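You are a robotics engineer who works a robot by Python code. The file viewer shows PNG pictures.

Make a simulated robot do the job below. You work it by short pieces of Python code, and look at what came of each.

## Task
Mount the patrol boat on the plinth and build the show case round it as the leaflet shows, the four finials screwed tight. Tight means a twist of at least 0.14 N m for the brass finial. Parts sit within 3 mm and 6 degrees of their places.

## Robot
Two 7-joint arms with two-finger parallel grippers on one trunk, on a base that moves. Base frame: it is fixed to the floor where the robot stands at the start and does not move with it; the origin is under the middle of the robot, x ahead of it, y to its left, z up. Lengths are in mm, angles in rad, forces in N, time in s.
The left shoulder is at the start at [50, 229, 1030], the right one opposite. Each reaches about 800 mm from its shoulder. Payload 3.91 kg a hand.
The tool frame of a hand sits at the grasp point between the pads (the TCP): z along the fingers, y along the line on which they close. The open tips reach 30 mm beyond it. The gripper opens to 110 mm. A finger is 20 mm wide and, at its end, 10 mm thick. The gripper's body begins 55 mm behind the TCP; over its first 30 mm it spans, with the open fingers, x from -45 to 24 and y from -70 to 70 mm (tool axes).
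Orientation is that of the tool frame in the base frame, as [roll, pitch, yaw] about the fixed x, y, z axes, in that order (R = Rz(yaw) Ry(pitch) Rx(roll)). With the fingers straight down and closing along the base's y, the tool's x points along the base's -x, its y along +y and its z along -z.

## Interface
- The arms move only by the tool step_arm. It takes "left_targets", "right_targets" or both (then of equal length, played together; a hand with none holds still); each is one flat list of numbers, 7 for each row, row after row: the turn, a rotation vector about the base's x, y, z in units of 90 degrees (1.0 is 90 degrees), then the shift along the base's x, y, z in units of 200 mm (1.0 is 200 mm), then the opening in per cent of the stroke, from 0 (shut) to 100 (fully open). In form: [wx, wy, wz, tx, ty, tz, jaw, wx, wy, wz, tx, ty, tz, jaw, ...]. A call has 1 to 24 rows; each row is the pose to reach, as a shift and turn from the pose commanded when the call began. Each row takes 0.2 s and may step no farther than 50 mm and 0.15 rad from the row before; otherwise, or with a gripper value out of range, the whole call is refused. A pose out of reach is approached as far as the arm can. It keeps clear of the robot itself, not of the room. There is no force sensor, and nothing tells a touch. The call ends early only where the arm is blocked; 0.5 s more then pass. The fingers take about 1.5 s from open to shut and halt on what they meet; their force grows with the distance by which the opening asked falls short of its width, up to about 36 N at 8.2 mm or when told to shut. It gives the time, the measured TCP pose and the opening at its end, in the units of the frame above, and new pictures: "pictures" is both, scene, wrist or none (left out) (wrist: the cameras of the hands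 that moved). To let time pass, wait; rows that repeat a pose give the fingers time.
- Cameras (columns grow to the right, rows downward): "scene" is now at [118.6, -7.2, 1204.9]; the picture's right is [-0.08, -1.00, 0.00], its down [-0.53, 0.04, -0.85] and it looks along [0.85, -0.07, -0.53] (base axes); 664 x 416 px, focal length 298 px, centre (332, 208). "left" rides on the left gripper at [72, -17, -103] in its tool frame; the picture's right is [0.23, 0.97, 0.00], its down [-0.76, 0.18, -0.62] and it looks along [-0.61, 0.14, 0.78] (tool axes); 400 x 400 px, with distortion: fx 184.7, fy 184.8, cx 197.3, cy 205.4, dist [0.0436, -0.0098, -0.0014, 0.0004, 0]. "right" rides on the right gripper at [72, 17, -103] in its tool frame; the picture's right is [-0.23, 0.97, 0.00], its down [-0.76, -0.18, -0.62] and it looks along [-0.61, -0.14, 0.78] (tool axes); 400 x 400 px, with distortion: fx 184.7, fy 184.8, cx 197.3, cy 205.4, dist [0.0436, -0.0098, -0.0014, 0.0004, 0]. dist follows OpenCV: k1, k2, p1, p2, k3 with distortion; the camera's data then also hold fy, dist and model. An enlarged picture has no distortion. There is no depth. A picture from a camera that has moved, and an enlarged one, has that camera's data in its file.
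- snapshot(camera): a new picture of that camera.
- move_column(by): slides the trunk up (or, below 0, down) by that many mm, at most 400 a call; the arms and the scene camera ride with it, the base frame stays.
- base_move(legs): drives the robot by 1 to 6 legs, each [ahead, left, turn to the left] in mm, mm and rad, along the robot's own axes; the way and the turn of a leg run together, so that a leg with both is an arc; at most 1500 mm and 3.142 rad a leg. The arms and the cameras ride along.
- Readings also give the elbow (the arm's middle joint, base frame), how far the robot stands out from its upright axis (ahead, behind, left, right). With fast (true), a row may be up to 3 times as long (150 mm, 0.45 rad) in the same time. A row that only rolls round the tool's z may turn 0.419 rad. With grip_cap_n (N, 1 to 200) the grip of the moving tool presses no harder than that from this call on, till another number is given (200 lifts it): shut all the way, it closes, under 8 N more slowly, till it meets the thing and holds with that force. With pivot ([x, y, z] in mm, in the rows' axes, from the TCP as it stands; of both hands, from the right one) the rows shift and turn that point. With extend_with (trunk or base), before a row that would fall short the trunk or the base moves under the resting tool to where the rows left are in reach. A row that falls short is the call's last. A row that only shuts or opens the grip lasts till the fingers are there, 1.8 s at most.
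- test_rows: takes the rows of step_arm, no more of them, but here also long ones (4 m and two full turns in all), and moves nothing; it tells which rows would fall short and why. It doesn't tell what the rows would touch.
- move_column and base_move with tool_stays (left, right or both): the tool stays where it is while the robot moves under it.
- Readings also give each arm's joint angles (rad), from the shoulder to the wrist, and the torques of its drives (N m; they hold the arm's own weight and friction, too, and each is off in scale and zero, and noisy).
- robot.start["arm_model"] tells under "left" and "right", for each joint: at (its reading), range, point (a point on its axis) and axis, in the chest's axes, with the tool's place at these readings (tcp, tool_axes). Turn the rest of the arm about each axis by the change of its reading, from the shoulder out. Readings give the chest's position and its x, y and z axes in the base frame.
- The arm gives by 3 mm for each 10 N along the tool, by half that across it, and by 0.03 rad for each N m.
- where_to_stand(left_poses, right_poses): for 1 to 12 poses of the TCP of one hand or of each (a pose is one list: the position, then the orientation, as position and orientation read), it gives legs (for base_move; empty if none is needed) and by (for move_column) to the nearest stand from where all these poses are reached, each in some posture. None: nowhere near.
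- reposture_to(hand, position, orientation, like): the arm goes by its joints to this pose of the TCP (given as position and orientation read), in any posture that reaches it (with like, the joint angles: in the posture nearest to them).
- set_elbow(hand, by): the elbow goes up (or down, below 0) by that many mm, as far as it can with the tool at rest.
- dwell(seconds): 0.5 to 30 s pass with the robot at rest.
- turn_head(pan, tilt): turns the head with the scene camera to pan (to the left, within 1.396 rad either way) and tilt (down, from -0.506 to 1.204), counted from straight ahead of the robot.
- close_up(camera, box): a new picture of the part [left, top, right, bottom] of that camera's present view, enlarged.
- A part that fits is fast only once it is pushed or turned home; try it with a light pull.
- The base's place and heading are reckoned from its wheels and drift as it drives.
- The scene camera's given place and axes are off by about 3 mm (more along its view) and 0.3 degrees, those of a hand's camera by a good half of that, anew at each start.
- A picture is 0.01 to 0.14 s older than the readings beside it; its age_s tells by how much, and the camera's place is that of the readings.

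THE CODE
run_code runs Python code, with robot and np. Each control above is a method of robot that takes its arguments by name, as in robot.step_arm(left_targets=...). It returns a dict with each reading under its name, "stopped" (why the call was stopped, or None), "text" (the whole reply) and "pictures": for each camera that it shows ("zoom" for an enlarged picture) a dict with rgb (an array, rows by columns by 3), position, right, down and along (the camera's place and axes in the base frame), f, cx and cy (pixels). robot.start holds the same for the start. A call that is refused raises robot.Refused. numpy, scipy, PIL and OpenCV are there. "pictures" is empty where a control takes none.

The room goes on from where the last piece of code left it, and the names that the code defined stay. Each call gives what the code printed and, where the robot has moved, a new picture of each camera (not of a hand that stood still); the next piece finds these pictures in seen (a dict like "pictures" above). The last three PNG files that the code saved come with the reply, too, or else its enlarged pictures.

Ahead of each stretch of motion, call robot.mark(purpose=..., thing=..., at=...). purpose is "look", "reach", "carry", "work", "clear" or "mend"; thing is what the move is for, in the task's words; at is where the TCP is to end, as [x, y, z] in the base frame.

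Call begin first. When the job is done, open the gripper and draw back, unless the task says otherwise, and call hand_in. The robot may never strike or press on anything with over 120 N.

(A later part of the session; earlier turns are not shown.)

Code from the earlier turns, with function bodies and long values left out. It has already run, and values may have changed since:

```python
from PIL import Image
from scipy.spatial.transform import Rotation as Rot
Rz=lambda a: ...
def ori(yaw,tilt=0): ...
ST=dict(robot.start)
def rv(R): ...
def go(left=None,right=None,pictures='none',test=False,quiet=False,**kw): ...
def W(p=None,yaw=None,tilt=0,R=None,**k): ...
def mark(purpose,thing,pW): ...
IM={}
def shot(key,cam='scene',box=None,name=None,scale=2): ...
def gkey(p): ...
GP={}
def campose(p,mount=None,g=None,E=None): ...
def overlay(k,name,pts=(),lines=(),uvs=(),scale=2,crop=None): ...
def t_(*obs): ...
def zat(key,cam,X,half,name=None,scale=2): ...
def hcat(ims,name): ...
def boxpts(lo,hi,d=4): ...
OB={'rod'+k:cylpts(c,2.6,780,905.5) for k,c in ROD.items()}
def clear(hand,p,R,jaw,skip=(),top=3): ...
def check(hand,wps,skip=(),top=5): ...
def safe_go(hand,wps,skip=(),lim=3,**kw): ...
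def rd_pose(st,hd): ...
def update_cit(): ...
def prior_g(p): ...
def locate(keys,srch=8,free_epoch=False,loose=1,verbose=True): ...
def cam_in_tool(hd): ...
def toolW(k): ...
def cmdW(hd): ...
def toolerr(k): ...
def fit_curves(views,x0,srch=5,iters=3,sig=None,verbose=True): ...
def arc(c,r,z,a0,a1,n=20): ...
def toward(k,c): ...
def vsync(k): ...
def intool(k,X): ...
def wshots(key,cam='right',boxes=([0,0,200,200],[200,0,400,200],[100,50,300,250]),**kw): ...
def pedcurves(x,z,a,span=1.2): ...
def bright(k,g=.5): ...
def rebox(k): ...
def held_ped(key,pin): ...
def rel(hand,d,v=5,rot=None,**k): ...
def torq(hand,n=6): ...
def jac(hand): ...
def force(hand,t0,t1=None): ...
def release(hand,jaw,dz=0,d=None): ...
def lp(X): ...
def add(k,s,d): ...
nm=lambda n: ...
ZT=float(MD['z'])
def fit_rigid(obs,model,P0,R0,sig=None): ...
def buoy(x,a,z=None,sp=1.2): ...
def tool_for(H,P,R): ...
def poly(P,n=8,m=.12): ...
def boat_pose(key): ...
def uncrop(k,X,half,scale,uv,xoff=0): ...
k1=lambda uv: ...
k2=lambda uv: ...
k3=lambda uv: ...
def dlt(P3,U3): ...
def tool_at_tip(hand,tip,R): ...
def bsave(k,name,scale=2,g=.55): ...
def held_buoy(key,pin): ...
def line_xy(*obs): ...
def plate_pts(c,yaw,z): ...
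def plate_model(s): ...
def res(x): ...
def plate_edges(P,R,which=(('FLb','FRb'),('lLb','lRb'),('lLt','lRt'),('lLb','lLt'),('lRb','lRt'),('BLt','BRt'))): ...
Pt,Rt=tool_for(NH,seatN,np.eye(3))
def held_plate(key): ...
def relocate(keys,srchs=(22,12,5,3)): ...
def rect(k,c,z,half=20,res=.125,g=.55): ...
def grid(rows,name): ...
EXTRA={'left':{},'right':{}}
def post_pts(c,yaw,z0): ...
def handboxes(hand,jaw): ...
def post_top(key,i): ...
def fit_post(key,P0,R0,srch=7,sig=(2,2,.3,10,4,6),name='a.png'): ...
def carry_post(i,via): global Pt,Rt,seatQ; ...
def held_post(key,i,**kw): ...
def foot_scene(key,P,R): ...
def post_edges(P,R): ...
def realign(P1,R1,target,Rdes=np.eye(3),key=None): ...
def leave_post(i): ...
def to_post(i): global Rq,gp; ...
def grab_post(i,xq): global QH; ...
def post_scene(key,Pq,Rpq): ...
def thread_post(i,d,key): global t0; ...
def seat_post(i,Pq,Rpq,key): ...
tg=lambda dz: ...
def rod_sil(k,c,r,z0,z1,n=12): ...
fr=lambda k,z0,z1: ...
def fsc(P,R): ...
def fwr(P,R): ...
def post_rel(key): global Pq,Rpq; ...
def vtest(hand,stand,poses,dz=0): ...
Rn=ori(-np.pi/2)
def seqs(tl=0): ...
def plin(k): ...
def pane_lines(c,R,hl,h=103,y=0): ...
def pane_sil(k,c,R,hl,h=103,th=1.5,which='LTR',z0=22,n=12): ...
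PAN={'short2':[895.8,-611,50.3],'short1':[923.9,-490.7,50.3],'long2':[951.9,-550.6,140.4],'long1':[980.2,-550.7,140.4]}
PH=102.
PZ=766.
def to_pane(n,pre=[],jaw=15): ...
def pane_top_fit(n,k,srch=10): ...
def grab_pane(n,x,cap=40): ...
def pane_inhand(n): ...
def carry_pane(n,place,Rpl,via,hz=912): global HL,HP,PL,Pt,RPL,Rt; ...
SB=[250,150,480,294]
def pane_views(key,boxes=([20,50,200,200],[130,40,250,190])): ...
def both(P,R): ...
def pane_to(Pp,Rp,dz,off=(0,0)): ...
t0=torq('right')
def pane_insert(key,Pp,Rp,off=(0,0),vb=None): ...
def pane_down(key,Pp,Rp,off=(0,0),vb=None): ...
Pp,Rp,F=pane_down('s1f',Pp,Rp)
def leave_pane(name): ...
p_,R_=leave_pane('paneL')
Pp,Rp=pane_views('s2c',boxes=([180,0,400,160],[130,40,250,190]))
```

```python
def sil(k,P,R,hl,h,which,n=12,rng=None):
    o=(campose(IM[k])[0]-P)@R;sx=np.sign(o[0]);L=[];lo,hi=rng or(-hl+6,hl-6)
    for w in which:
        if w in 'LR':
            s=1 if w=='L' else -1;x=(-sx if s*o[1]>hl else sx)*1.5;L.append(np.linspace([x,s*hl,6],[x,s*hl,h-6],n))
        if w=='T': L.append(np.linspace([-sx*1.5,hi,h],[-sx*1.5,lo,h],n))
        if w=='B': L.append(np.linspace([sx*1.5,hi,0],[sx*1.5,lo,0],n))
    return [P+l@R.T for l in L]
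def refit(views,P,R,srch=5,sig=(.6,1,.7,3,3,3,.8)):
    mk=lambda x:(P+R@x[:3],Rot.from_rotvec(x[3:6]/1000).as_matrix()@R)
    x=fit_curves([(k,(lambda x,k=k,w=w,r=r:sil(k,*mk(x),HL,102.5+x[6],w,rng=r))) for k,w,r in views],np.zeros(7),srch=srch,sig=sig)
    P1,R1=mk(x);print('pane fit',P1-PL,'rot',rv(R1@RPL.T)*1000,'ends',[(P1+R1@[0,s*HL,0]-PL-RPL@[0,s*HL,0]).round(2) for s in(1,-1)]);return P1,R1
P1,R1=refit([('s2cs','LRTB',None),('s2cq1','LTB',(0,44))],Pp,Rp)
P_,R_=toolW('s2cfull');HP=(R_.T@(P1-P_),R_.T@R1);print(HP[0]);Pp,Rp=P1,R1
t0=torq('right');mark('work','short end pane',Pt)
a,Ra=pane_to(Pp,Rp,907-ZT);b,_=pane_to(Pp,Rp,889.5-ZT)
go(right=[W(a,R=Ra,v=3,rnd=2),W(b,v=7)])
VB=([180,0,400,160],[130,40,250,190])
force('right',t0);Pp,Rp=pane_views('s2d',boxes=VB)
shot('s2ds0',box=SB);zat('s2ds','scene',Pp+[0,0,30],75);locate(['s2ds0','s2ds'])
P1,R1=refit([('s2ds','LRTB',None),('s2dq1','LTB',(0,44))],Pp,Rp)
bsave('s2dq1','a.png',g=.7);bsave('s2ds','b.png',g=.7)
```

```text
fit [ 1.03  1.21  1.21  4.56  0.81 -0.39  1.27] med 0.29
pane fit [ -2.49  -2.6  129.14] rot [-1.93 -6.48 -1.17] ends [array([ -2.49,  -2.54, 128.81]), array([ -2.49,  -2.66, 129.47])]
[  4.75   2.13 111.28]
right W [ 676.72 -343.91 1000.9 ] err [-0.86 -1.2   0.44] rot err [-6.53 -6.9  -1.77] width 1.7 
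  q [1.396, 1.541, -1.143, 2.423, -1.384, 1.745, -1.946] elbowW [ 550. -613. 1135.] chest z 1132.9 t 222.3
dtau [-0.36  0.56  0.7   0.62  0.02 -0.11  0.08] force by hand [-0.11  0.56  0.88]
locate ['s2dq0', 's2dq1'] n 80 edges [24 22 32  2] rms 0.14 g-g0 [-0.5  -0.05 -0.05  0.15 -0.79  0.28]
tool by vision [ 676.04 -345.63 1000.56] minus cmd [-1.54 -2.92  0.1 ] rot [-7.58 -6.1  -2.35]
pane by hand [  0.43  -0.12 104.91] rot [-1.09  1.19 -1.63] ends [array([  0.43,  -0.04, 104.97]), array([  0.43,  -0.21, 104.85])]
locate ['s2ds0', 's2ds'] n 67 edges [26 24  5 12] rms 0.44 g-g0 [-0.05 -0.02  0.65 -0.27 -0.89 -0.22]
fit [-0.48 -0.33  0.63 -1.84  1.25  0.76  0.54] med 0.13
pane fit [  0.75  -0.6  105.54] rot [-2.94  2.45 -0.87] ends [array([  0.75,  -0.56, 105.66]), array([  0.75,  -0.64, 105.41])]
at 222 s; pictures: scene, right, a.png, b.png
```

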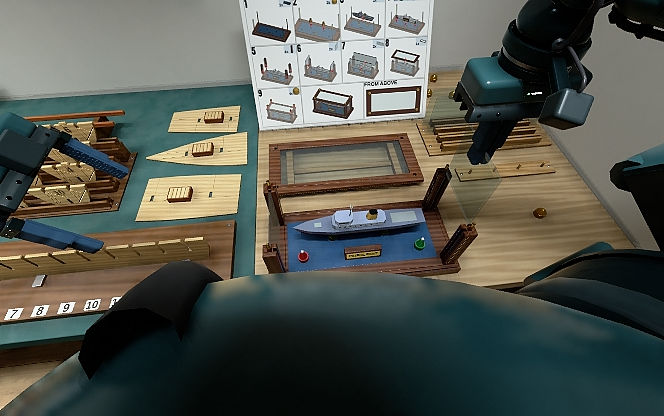

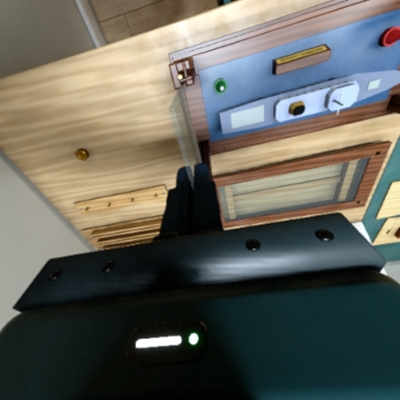

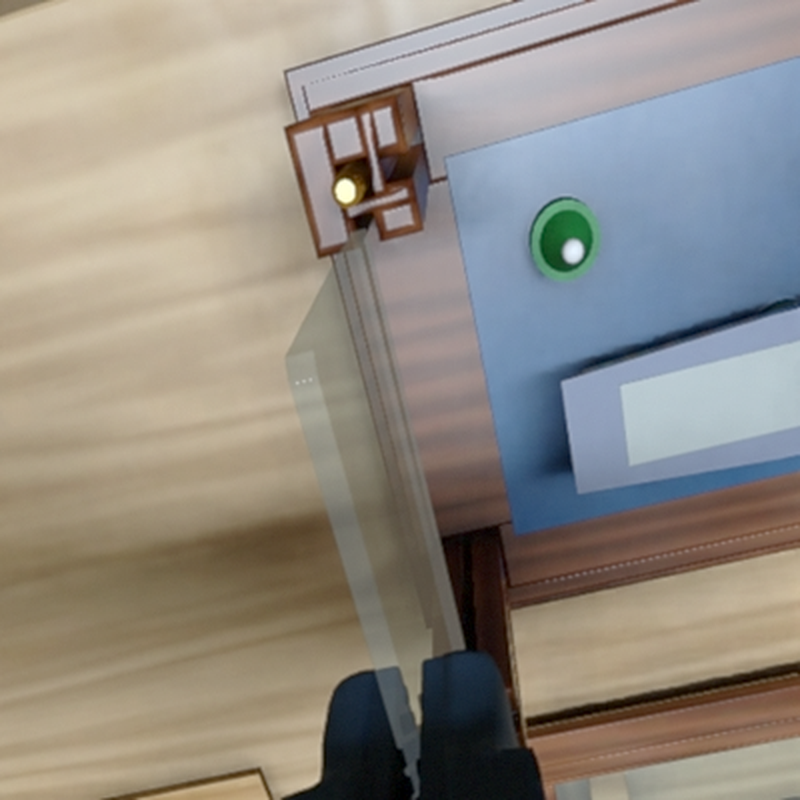

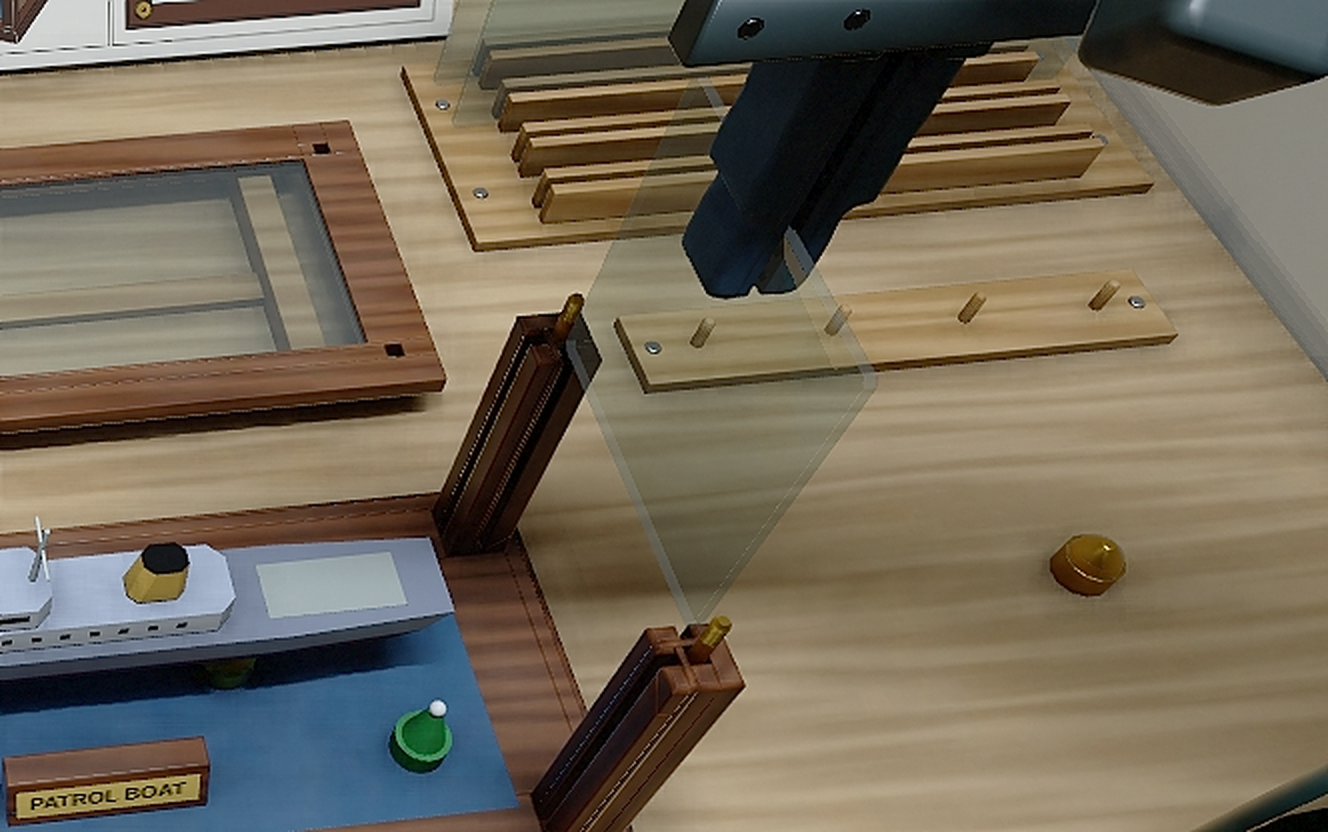

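```python
P_,R_=toolW('s2dfull');P1=P1+[0,-.25,0];HP=(R_.T@(P1-P_),R_.T@R1);Pp,Rp=P1,R1
Pp,Rp,F=pane_insert('s2e',Pp,Rp,vb=VB)
assert Pp[2]<881.5 and abs(F[2])<4
Pp,Rp,F=pane_down('s2f',Pp,Rp,vb=VB)
zat('s2fs','scene',PL+[0,0,60],75);bsave('s2fs','a.png',g=.7);bsave('s2fq1','b.png',g=.7)
```

```text
right W [ 675.66 -344.64  990.6 ] err [-0.89 -2.46  0.01] rot err [-1.26 -4.46  6.34] width 1.7 
  q [1.372, 1.557, -1.161, 2.433, -1.412, 1.707, -1.963] elbowW [ 543. -614. 1134.] chest z 1132.9 t 223.8
dtau [-0.68  0.74  0.71  1.01  0.02 -0.1   0.09] force by hand [-0.25  0.54  0.35]
locate ['s2eq0', 's2eq1'] n 80 edges [24 22 32  2] rms 0.13 g-g0 [-0.26 -0.08 -0.29  0.24 -0.24  0.01]
tool by vision [ 675.41 -345.66  990.55] minus cmd [-1.14 -3.48 -0.04] rot [-1.55 -3.25  5.84]
pane by hand [ 0.06  0.07 95.54] rot [6.   2.87 8.24] ends [array([ 0.07, -0.34, 95.69]), array([ 0.06,  0.49, 95.4 ])]
clear: [(2.1, 'rodBR', 'pane', 0), (5.3, 'rodFR', 'pane', 0), (20.9, 'table', 'pane', 10), (28.1, 'greenL', 'pane', 7), (29.0, 'boat', 'pane', 7)] of 11
11 rows: every row is in reach
right W [ 673.24 -342.96  896.9 ] err [-2.94 -1.33  3.45] rot err [-3.49 -6.56  5.57] width 1.7 
  q [1.138, 1.552, -1.342, 2.44, -1.74, 1.447, -1.944] elbowW [ 544. -614. 1127.] chest z 1133.1 t 226.1
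dtau [-2.22  1.65 -1.31  2.17  0.17 -0.1   0.12] force by hand [-1.58  0.83 -3.87]
locate ['s2fq0', 's2fq1'] n 34 edges [15 14  5  0] rms 1.08 g-g0 [-0.06 -0.43  0.94  0.32 -0.34 -0.03]
tool by vision [ 674.22 -344.39  895.9 ] minus cmd [-1.96 -2.76  2.45] rot [-3.89 -5.52  4.55]
pane by hand [-0.54  0.46  0.86] rot [-2.28 -2.32 -1.31] ends [array([-0.54,  0.53,  0.74]), array([-0.54,  0.39,  0.98])]
at 226 s; pictures: scene, right, a.png, b.png
```

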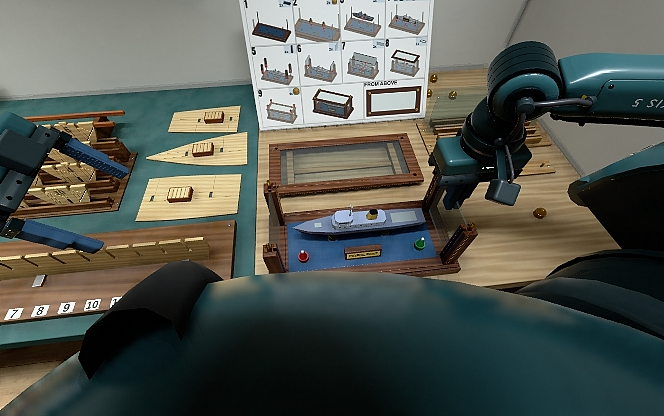

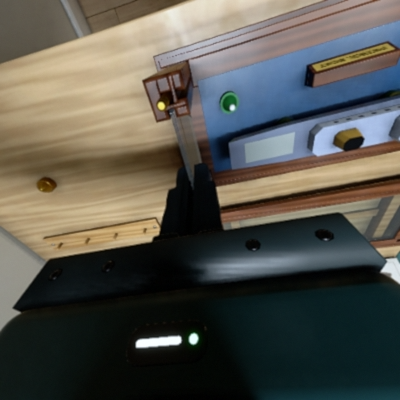

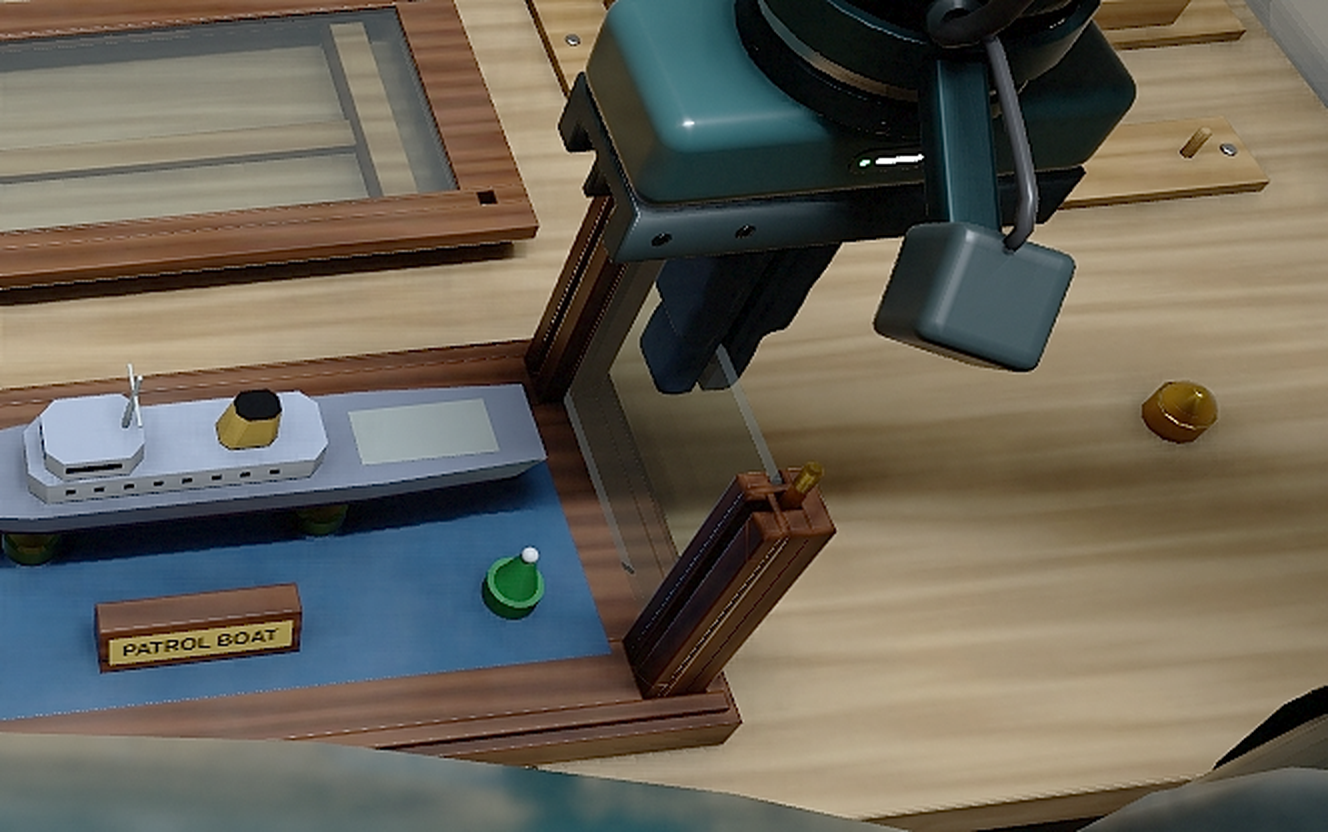

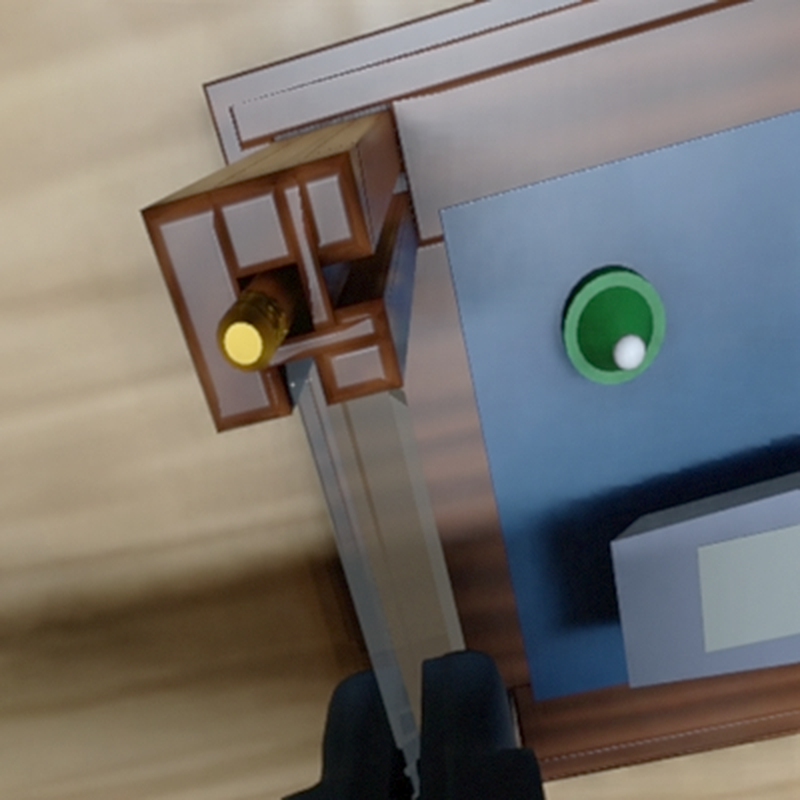

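```python
p_,R_=leave_pane('paneR')
to_pane('long2',[W(p_+[0,0,62],R=R_,v=28,rnd=15),W([820,-455,962],R=ori(-.85),v=40),W([945,-545,940],R=Rn,v=40,rnd=20)])
x=pane_top_fit('long2','long2a',srch=14)
```

```text
right W [ 674.37 -344.76  895.  ] err [-1.82 -3.13  0.05] rot err [-2.49 -4.56  5.58] width 15.0 
  q [1.136, 1.55, -1.344, 2.438, -1.742, 1.447, -1.943] elbowW [ 547. -612. 1127.] chest z 1132.8 t 226.9
clear: [(2.5, 'paneR', 'tip-', 0), (12.1, 'long2', 'tip-', 15), (14.0, 'long1', 'tip+', 15), (23.0, 'rodBR', 'tip+', 3), (29.6, 'PBR', 'fing+', 0)] of 16
16 rows: every row is in reach
right W [ 949.95 -552.45  909.4 ] err [-0.85 -2.25  1.6 ] rot err [-8.    2.58  1.99] width 15.0 
  q [1.272, 1.133, -1.192, 0.894, -1.744, 1.578, -1.538] elbowW [ 649. -541. 1101.] chest z 1136.8 t 230.6
tool by vision [ 948.95 -552.71  909.29] minus cmd [-1.85 -2.51  1.49] rot [-7.46  2.28  1.1 ]
fit [ 950.38 -550.6     2.28] med 0.06
at 231 s; pictures: scene, right, b.png, a.png
```

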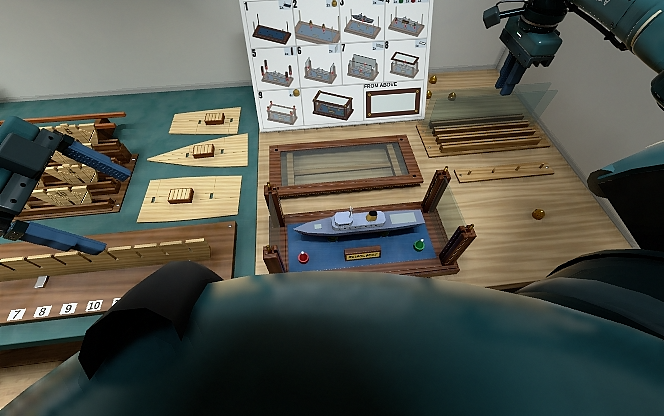

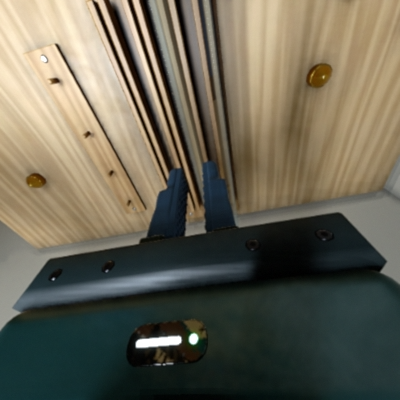

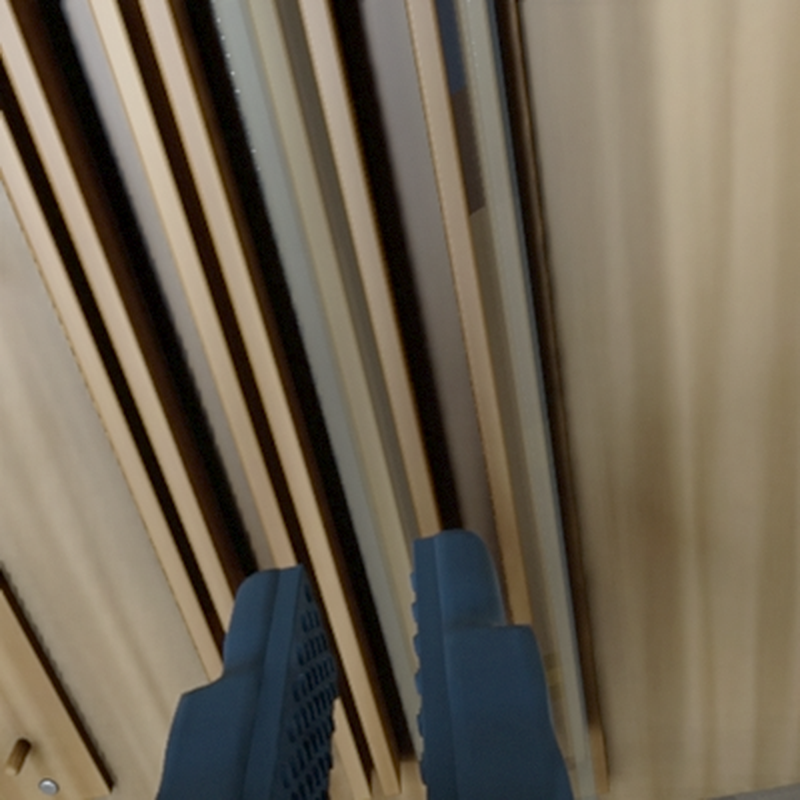

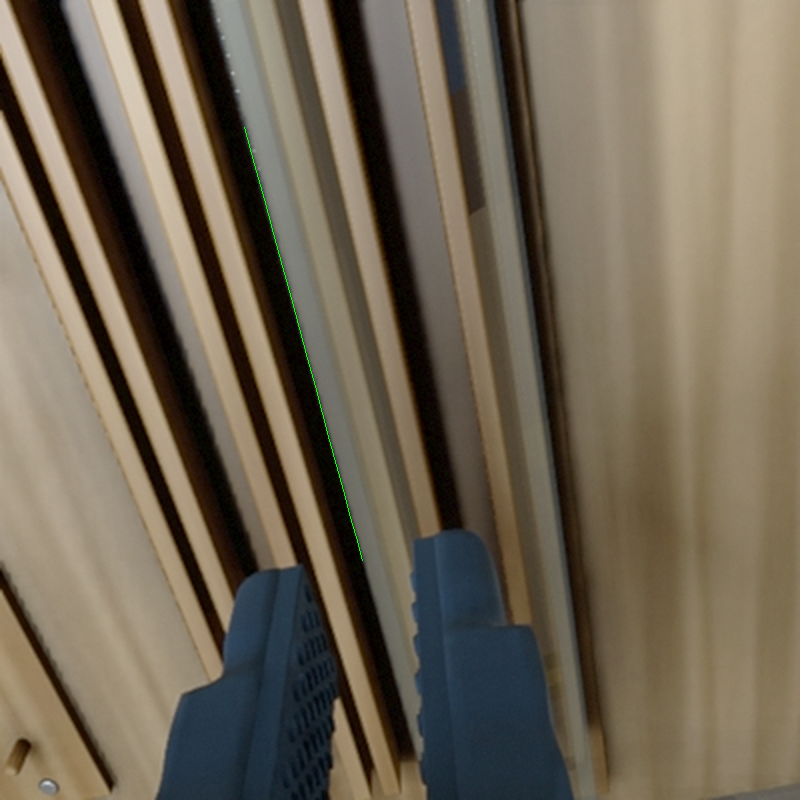

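```python
grab_pane('long2',x,cap=200);assert 1<ST['right_width']<3
HP=pane_inhand('long2');HL=140.4;tq=torq('right')
Pt,Rt=tool_for(HP,np.array([727,-198,ZT]),np.eye(3));mark('carry','long side pane',Pt)
rel('right',[0,0,12],v=6);force('right',tq)
shot('l2lfull',cam='right');GP[gkey(IM['l2lfull'])]=prior_g(IM['l2lfull'])[0];P_,R_=toolW('l2lfull');Pp,Rp=P_+R_@HP[0],R_@HP[1]
shot('l2ls0',box=SB);shot('l2ls',box=[410,65,580,171]);locate(['l2ls0'])
PL=np.array([PAN['long2'][0],PAN['long2'][1],PZ]);RPL=np.eye(3);print(Pp-PL,rv(Rp)*1000)
P1,R1=refit([('l2ls','LRT',None)],Pp,Rp,sig=(.3,2,2,10,2,2,.5))
overlay('l2ls','a.png',lines=sil('l2ls',P1,R1,HL,102.5,'LRTB'))
```

```text
right W [ 948.69 -549.03  876.  ] err [-0.59  1.17 -1.8 ] rot err [ 0.   -0.59  2.  ] width 11.3 
  q [1.204, 1.117, -1.196, 0.878, -1.719, 1.503, -1.538] elbowW [ 651. -537. 1090.] chest z 1136.8 t 231.8
right W [ 948.76 -549.16  876.2 ] err [-0.53  1.04 -1.6 ] rot err [ 0.   -0.59  2.  ] width 2.2 
  q [1.204, 1.117, -1.196, 0.878, -1.719, 1.503, -1.538] elbowW [ 651. -537. 1090.] chest z 1136.8 t 232.3
tool by vision [ 948.63 -549.31  875.73] minus cmd [-0.65  0.89 -2.07] rot [-0.05  0.07  1.06]
right W [ 949.59 -549.51  887.2 ] err [ 0.3   0.69 -2.6 ] rot err [ 0.   -0.59  2.  ] width 2.0 
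  q [1.225, 1.124, -1.192, 0.887, -1.726, 1.529, -1.536] elbowW [ 649. -539. 1093.] chest z 1136.8 t 233.3
dtau [ 1.32 -0.06  0.16 -0.21 -0.06 -0.01 -0.09] force by hand [ 0.12 -0.27  1.95]
locate ['l2ls0'] n 51 edges [22 12  5 12] rms 0.57 g-g0 [-0.06  0.09  0.55 -0.12 -0.82 -0.48]
[-0.01 -0.07 11.8 ] [ 1.21 -0.39  1.44]
fit [ 0.05  0.47 -0.72 -1.44  0.14  0.91 -0.05] med 0.05
pane fit [ 0.04  0.41 11.08] rot [-0.23 -0.25  2.35] ends [array([-0.29,  0.4 , 11.05]), array([ 0.37,  0.41, 11.11])]
at 233 s; pictures: scene, right, b.png, a.png
```

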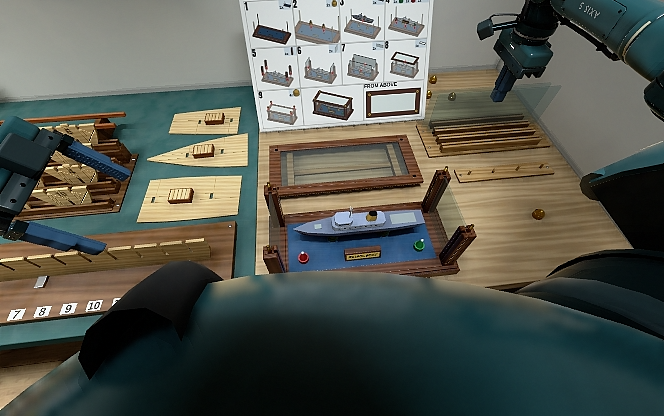

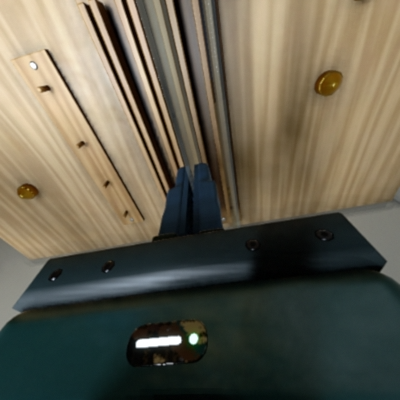

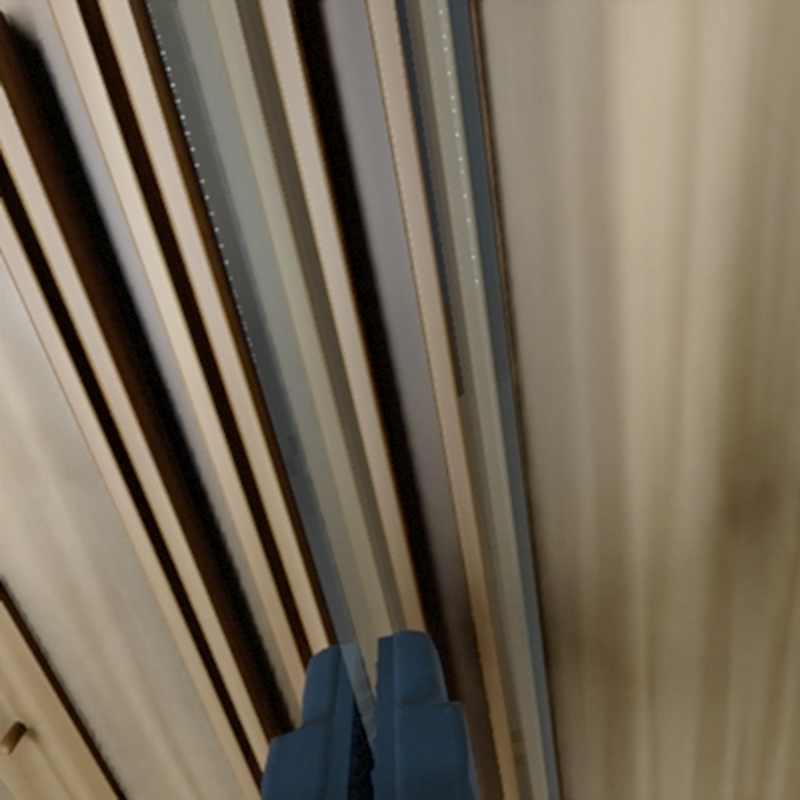

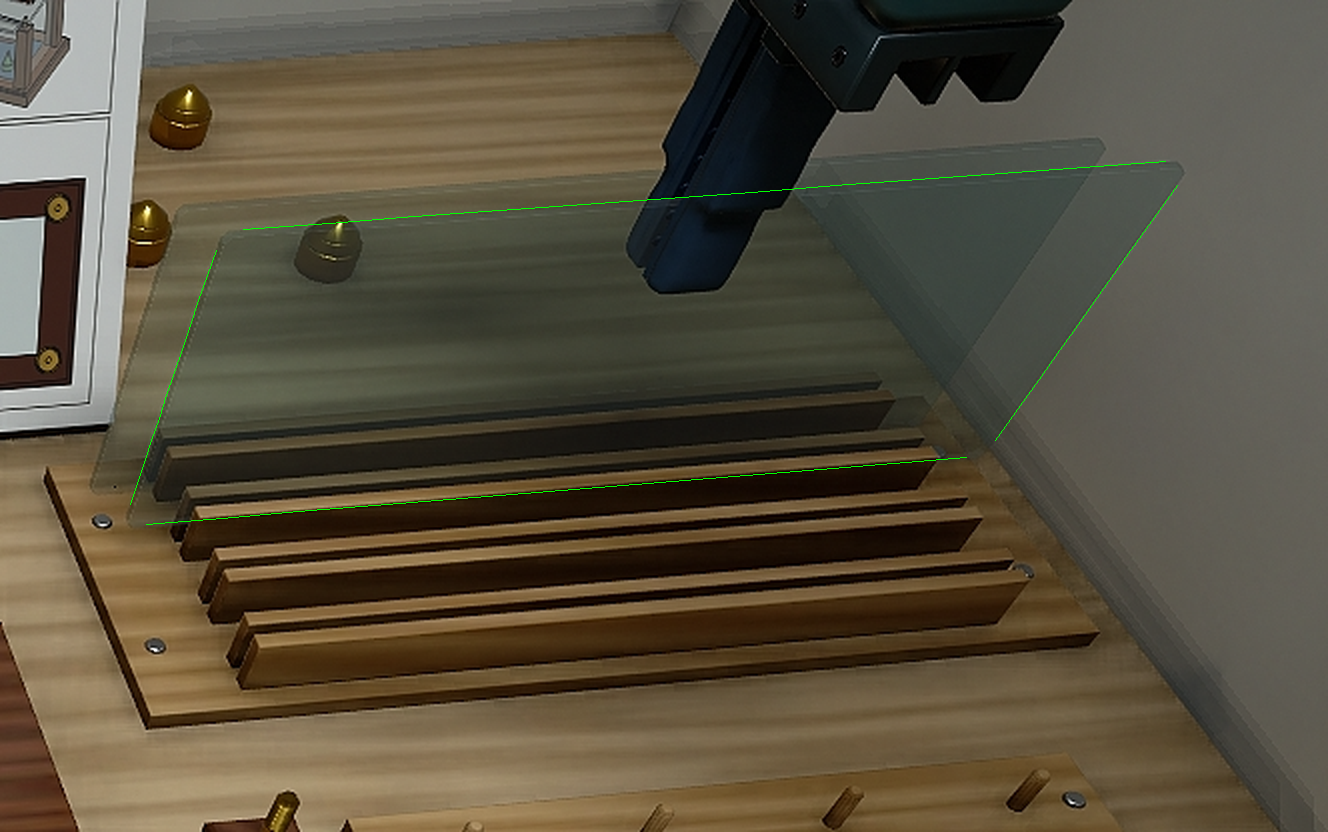

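```python
def carry_long(n,X,via):
    global PL,RPL,Pt,Rt
    PL=np.array([X,-198,ZT]);RPL=np.eye(3);OB.pop(n,None)
    EXTRA['right']={'pane':(HP[0]+[-HL,-1.5,-PH],HP[0]+[HL,1.5,0])}
    Pt,Rt=tool_for(HP,PL,RPL);p_,R_=cmdW('right');mark('carry','long side pane',Pt)
    safe_go('right',[W(p_+[0,0,16],R=R_,v=12,rnd=0)]+via(p_,R_)+[W(Pt+[0,0,912-ZT+14],R=Rt,v=30,rnd=10),W(Pt+[0,0,912-ZT],R=Rt,v=10)],skip=('slots','rack','table'),lim=2)
carry_long('long2',727,lambda p,R:[W(p+[-22,8,70],R=R,v=26,rnd=30),W([810,-360,1040],R=Rt,v=34)])
VB=([0,0,200,200],[130,0,250,190])
Pp,Rp=pane_views('l2c',boxes=VB)
SB2=[235,75,495,238]
shot('l2cs0',box=SB);shot('l2cs',box=SB2);locate(['l2cs0','l2cs'])
overlay(bright('l2cs',.7),'a.png',lines=sil('l2cs',Pp,Rp,HL,102.5,'LRTB'));IM.pop('_b')
overlay(bright('l2cq1',.7),'b.png',lines=sil('l2cq1',Pp,Rp,HL,102.5,'TB',rng=(0,90)));IM.pop('_b');
```

```text
clear: [(17.4, 'long1', 'fing+', 0), (20.1, 'wallR', 'pane', 0), (22.3, 'table', 'pane', 0), (64.7, 'leaflet', 'pane', 0), (198.6, 'wallB', 'body', 0)] of 19
19 rows: every row is in reach
right W [ 724.85 -196.13 1022.2 ] err [-1.05  0.58  0.47] rot err [0.05 1.59 2.  ] width 2.0 
  q [1.384, 0.869, -1.093, 2.135, -1.491, 1.92, -0.023] elbowW [ 699. -475. 1109.] chest z 1136.8 t 237.4
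locate ['l2cq0', 'l2cq1'] n 68 edges [46  1 14  7] rms 0.14 g-g0 [-0.16 -0.82  0.23  0.83 -0.4   0.79]
tool by vision [ 724.63 -195.57 1020.99] minus cmd [-1.27  1.13 -0.74] rot [0.83 1.71 0.91]
pane by hand [ -1.45   1.23 126.9 ] rot [0.83 1.71 0.91] ends [array([ -1.58,   1.23, 127.02]), array([ -1.32,   1.23, 126.79])]
locate ['l2cs0', 'l2cs'] n 65 edges [22 18 10 15] rms 0.56 g-g0 [-0.    0.12  0.57 -0.17 -0.85 -0.32]
at 237 s; pictures: scene, right, a.png, b.png
```

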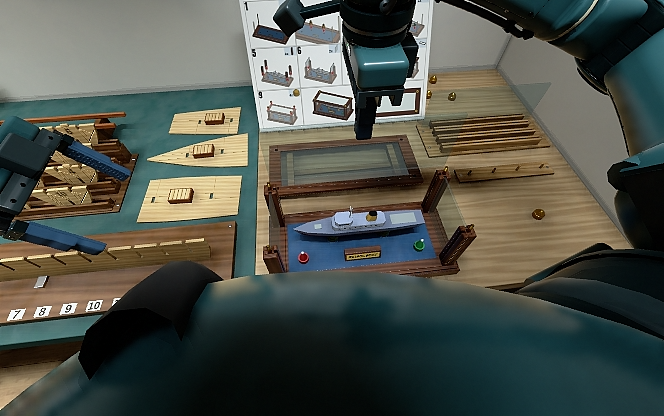

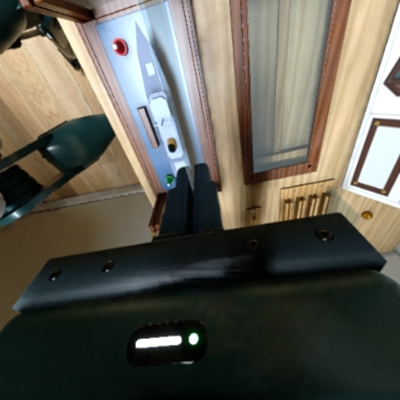

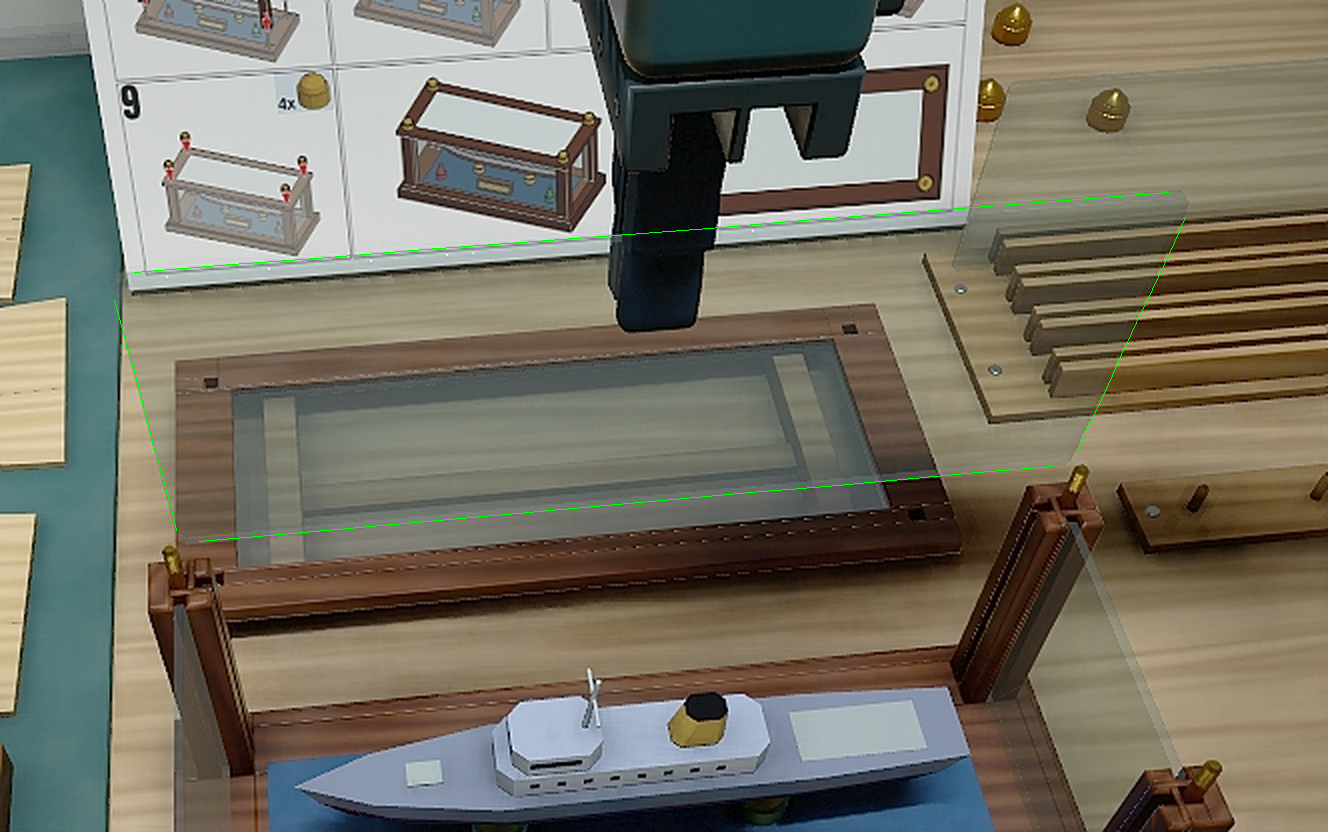

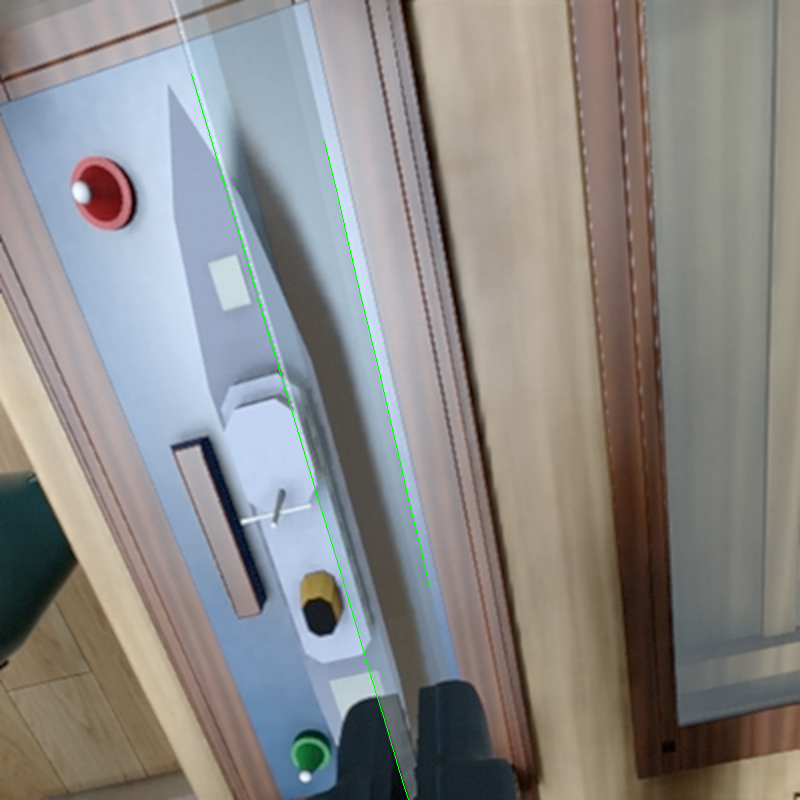

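```python
P1,R1=refit([('l2cs','LRTB',None),('l2cq1','TB',(0,90))],Pp,Rp,sig=(.4,1,.7,3,2,2,.5))
P_,R_=toolW('l2cfull');HP=(R_.T@(P1-P_),R_.T@R1);print(HP[0]);Pp,Rp=P1,R1
assert np.linalg.norm((P1-PL)[:2])<3.5
t0=torq('right');mark('work','long side pane',Pt)
a,Ra=pane_to(Pp,Rp,907-ZT);b,_=pane_to(Pp,Rp,889.8-ZT)
go(right=[W(a,R=Ra,v=3,rnd=2),W(b,v=7)])
def long_meas(key,box=SB2,left=True):
    Pp,Rp=pane_views(key,boxes=VB);shot(key+'s0',box=SB);shot(key+'s',box=box)
    zat(key+'sL','scene',Pp+Rp@[0,HL,0],18);zat(key+'sR','scene',Pp+Rp@[0,-HL,0],18);locate([key+'s0',key+'s'])
    P1,R1=refit([(key+'s','LRTB',None),(key+'q1','TB',(0,80))],Pp,Rp,sig=(.4,1,.7,3,2,2,.5))
    ims=[]
    for s in'LR':
        overlay(bright(key+'s'+s,.7),'_t.png',lines=both(P1,R1));IM.pop('_b');ims.append(Image.open('_t.png').crop((332,100,996,732)))
        bsave(key+'s'+s,'_u.png',g=.7);ims.append(Image.open('_u.png').crop((332,100,996,732)))
    grid([[ims[0],ims[2]],[ims[1],ims[3]]],'a.png')
    zat(key+'l','left',Pp+Rp@[0,HL,0],22);bsave(key+'l','b.png',g=.6);bsave(key+'s','c.png',g=.7)
    return P1,R1
force('right',t0);P1,R1=long_meas('l2d')
```

```text
fit [ 0.03  0.3  -0.32 -0.33  0.45  0.08  0.04] med 0.15
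pane fit [ -1.43   1.53 126.59] rot [0.5  2.16 0.99] ends [array([ -1.56,   1.53, 126.66]), array([ -1.29,   1.53, 126.52])]
[ -0.98   1.13 110.05]
right W [ 727.35 -197.52  998.7 ] err [ 0.27  0.67 -1.89] rot err [0.54 3.75 2.99] width 2.0 
  q [1.422, 0.915, -1.222, 2.149, -1.518, 1.813, -0.051] elbowW [ 695. -489. 1118.] chest z 1139.0 t 239.0
dtau [ 1.03 -1.22  0.1  -0.2   0.07  0.06 -0.04] force by hand [-0.37 -0.1   1.82]
locate ['l2dq0', 'l2dq1'] n 71 edges [43  2 14 12] rms 0.12 g-g0 [-0.27 -0.25 -0.28  0.33 -0.48  0.12]
tool by vision [ 726.85 -197.75  998.89] minus cmd [-0.24  0.43 -1.7 ] rot [0.72 3.99 2.48]
pane by hand [  0.77  -0.72 104.49] rot [-0.11  2.28  1.57] ends [array([  0.55,  -0.72, 104.47]), array([  0.99,  -0.72, 104.5 ])]
locate ['l2ds0', 'l2ds'] n 62 edges [20 18 10 14] rms 0.43 g-g0 [-0.04  0.07  0.69 -0.22 -0.78 -0.09]
fit [ 0.14 -0.27  0.31  0.48  0.09 -0.8   0.3 ] med 0.2
pane fit [  0.92  -0.99 104.8 ] rot [0.37 2.37 0.77] ends [array([  0.81,  -0.99, 104.85]), array([  1.02,  -0.99, 104.75])]
at 239 s; pictures: scene, right, a.png, b.png, c.png
```

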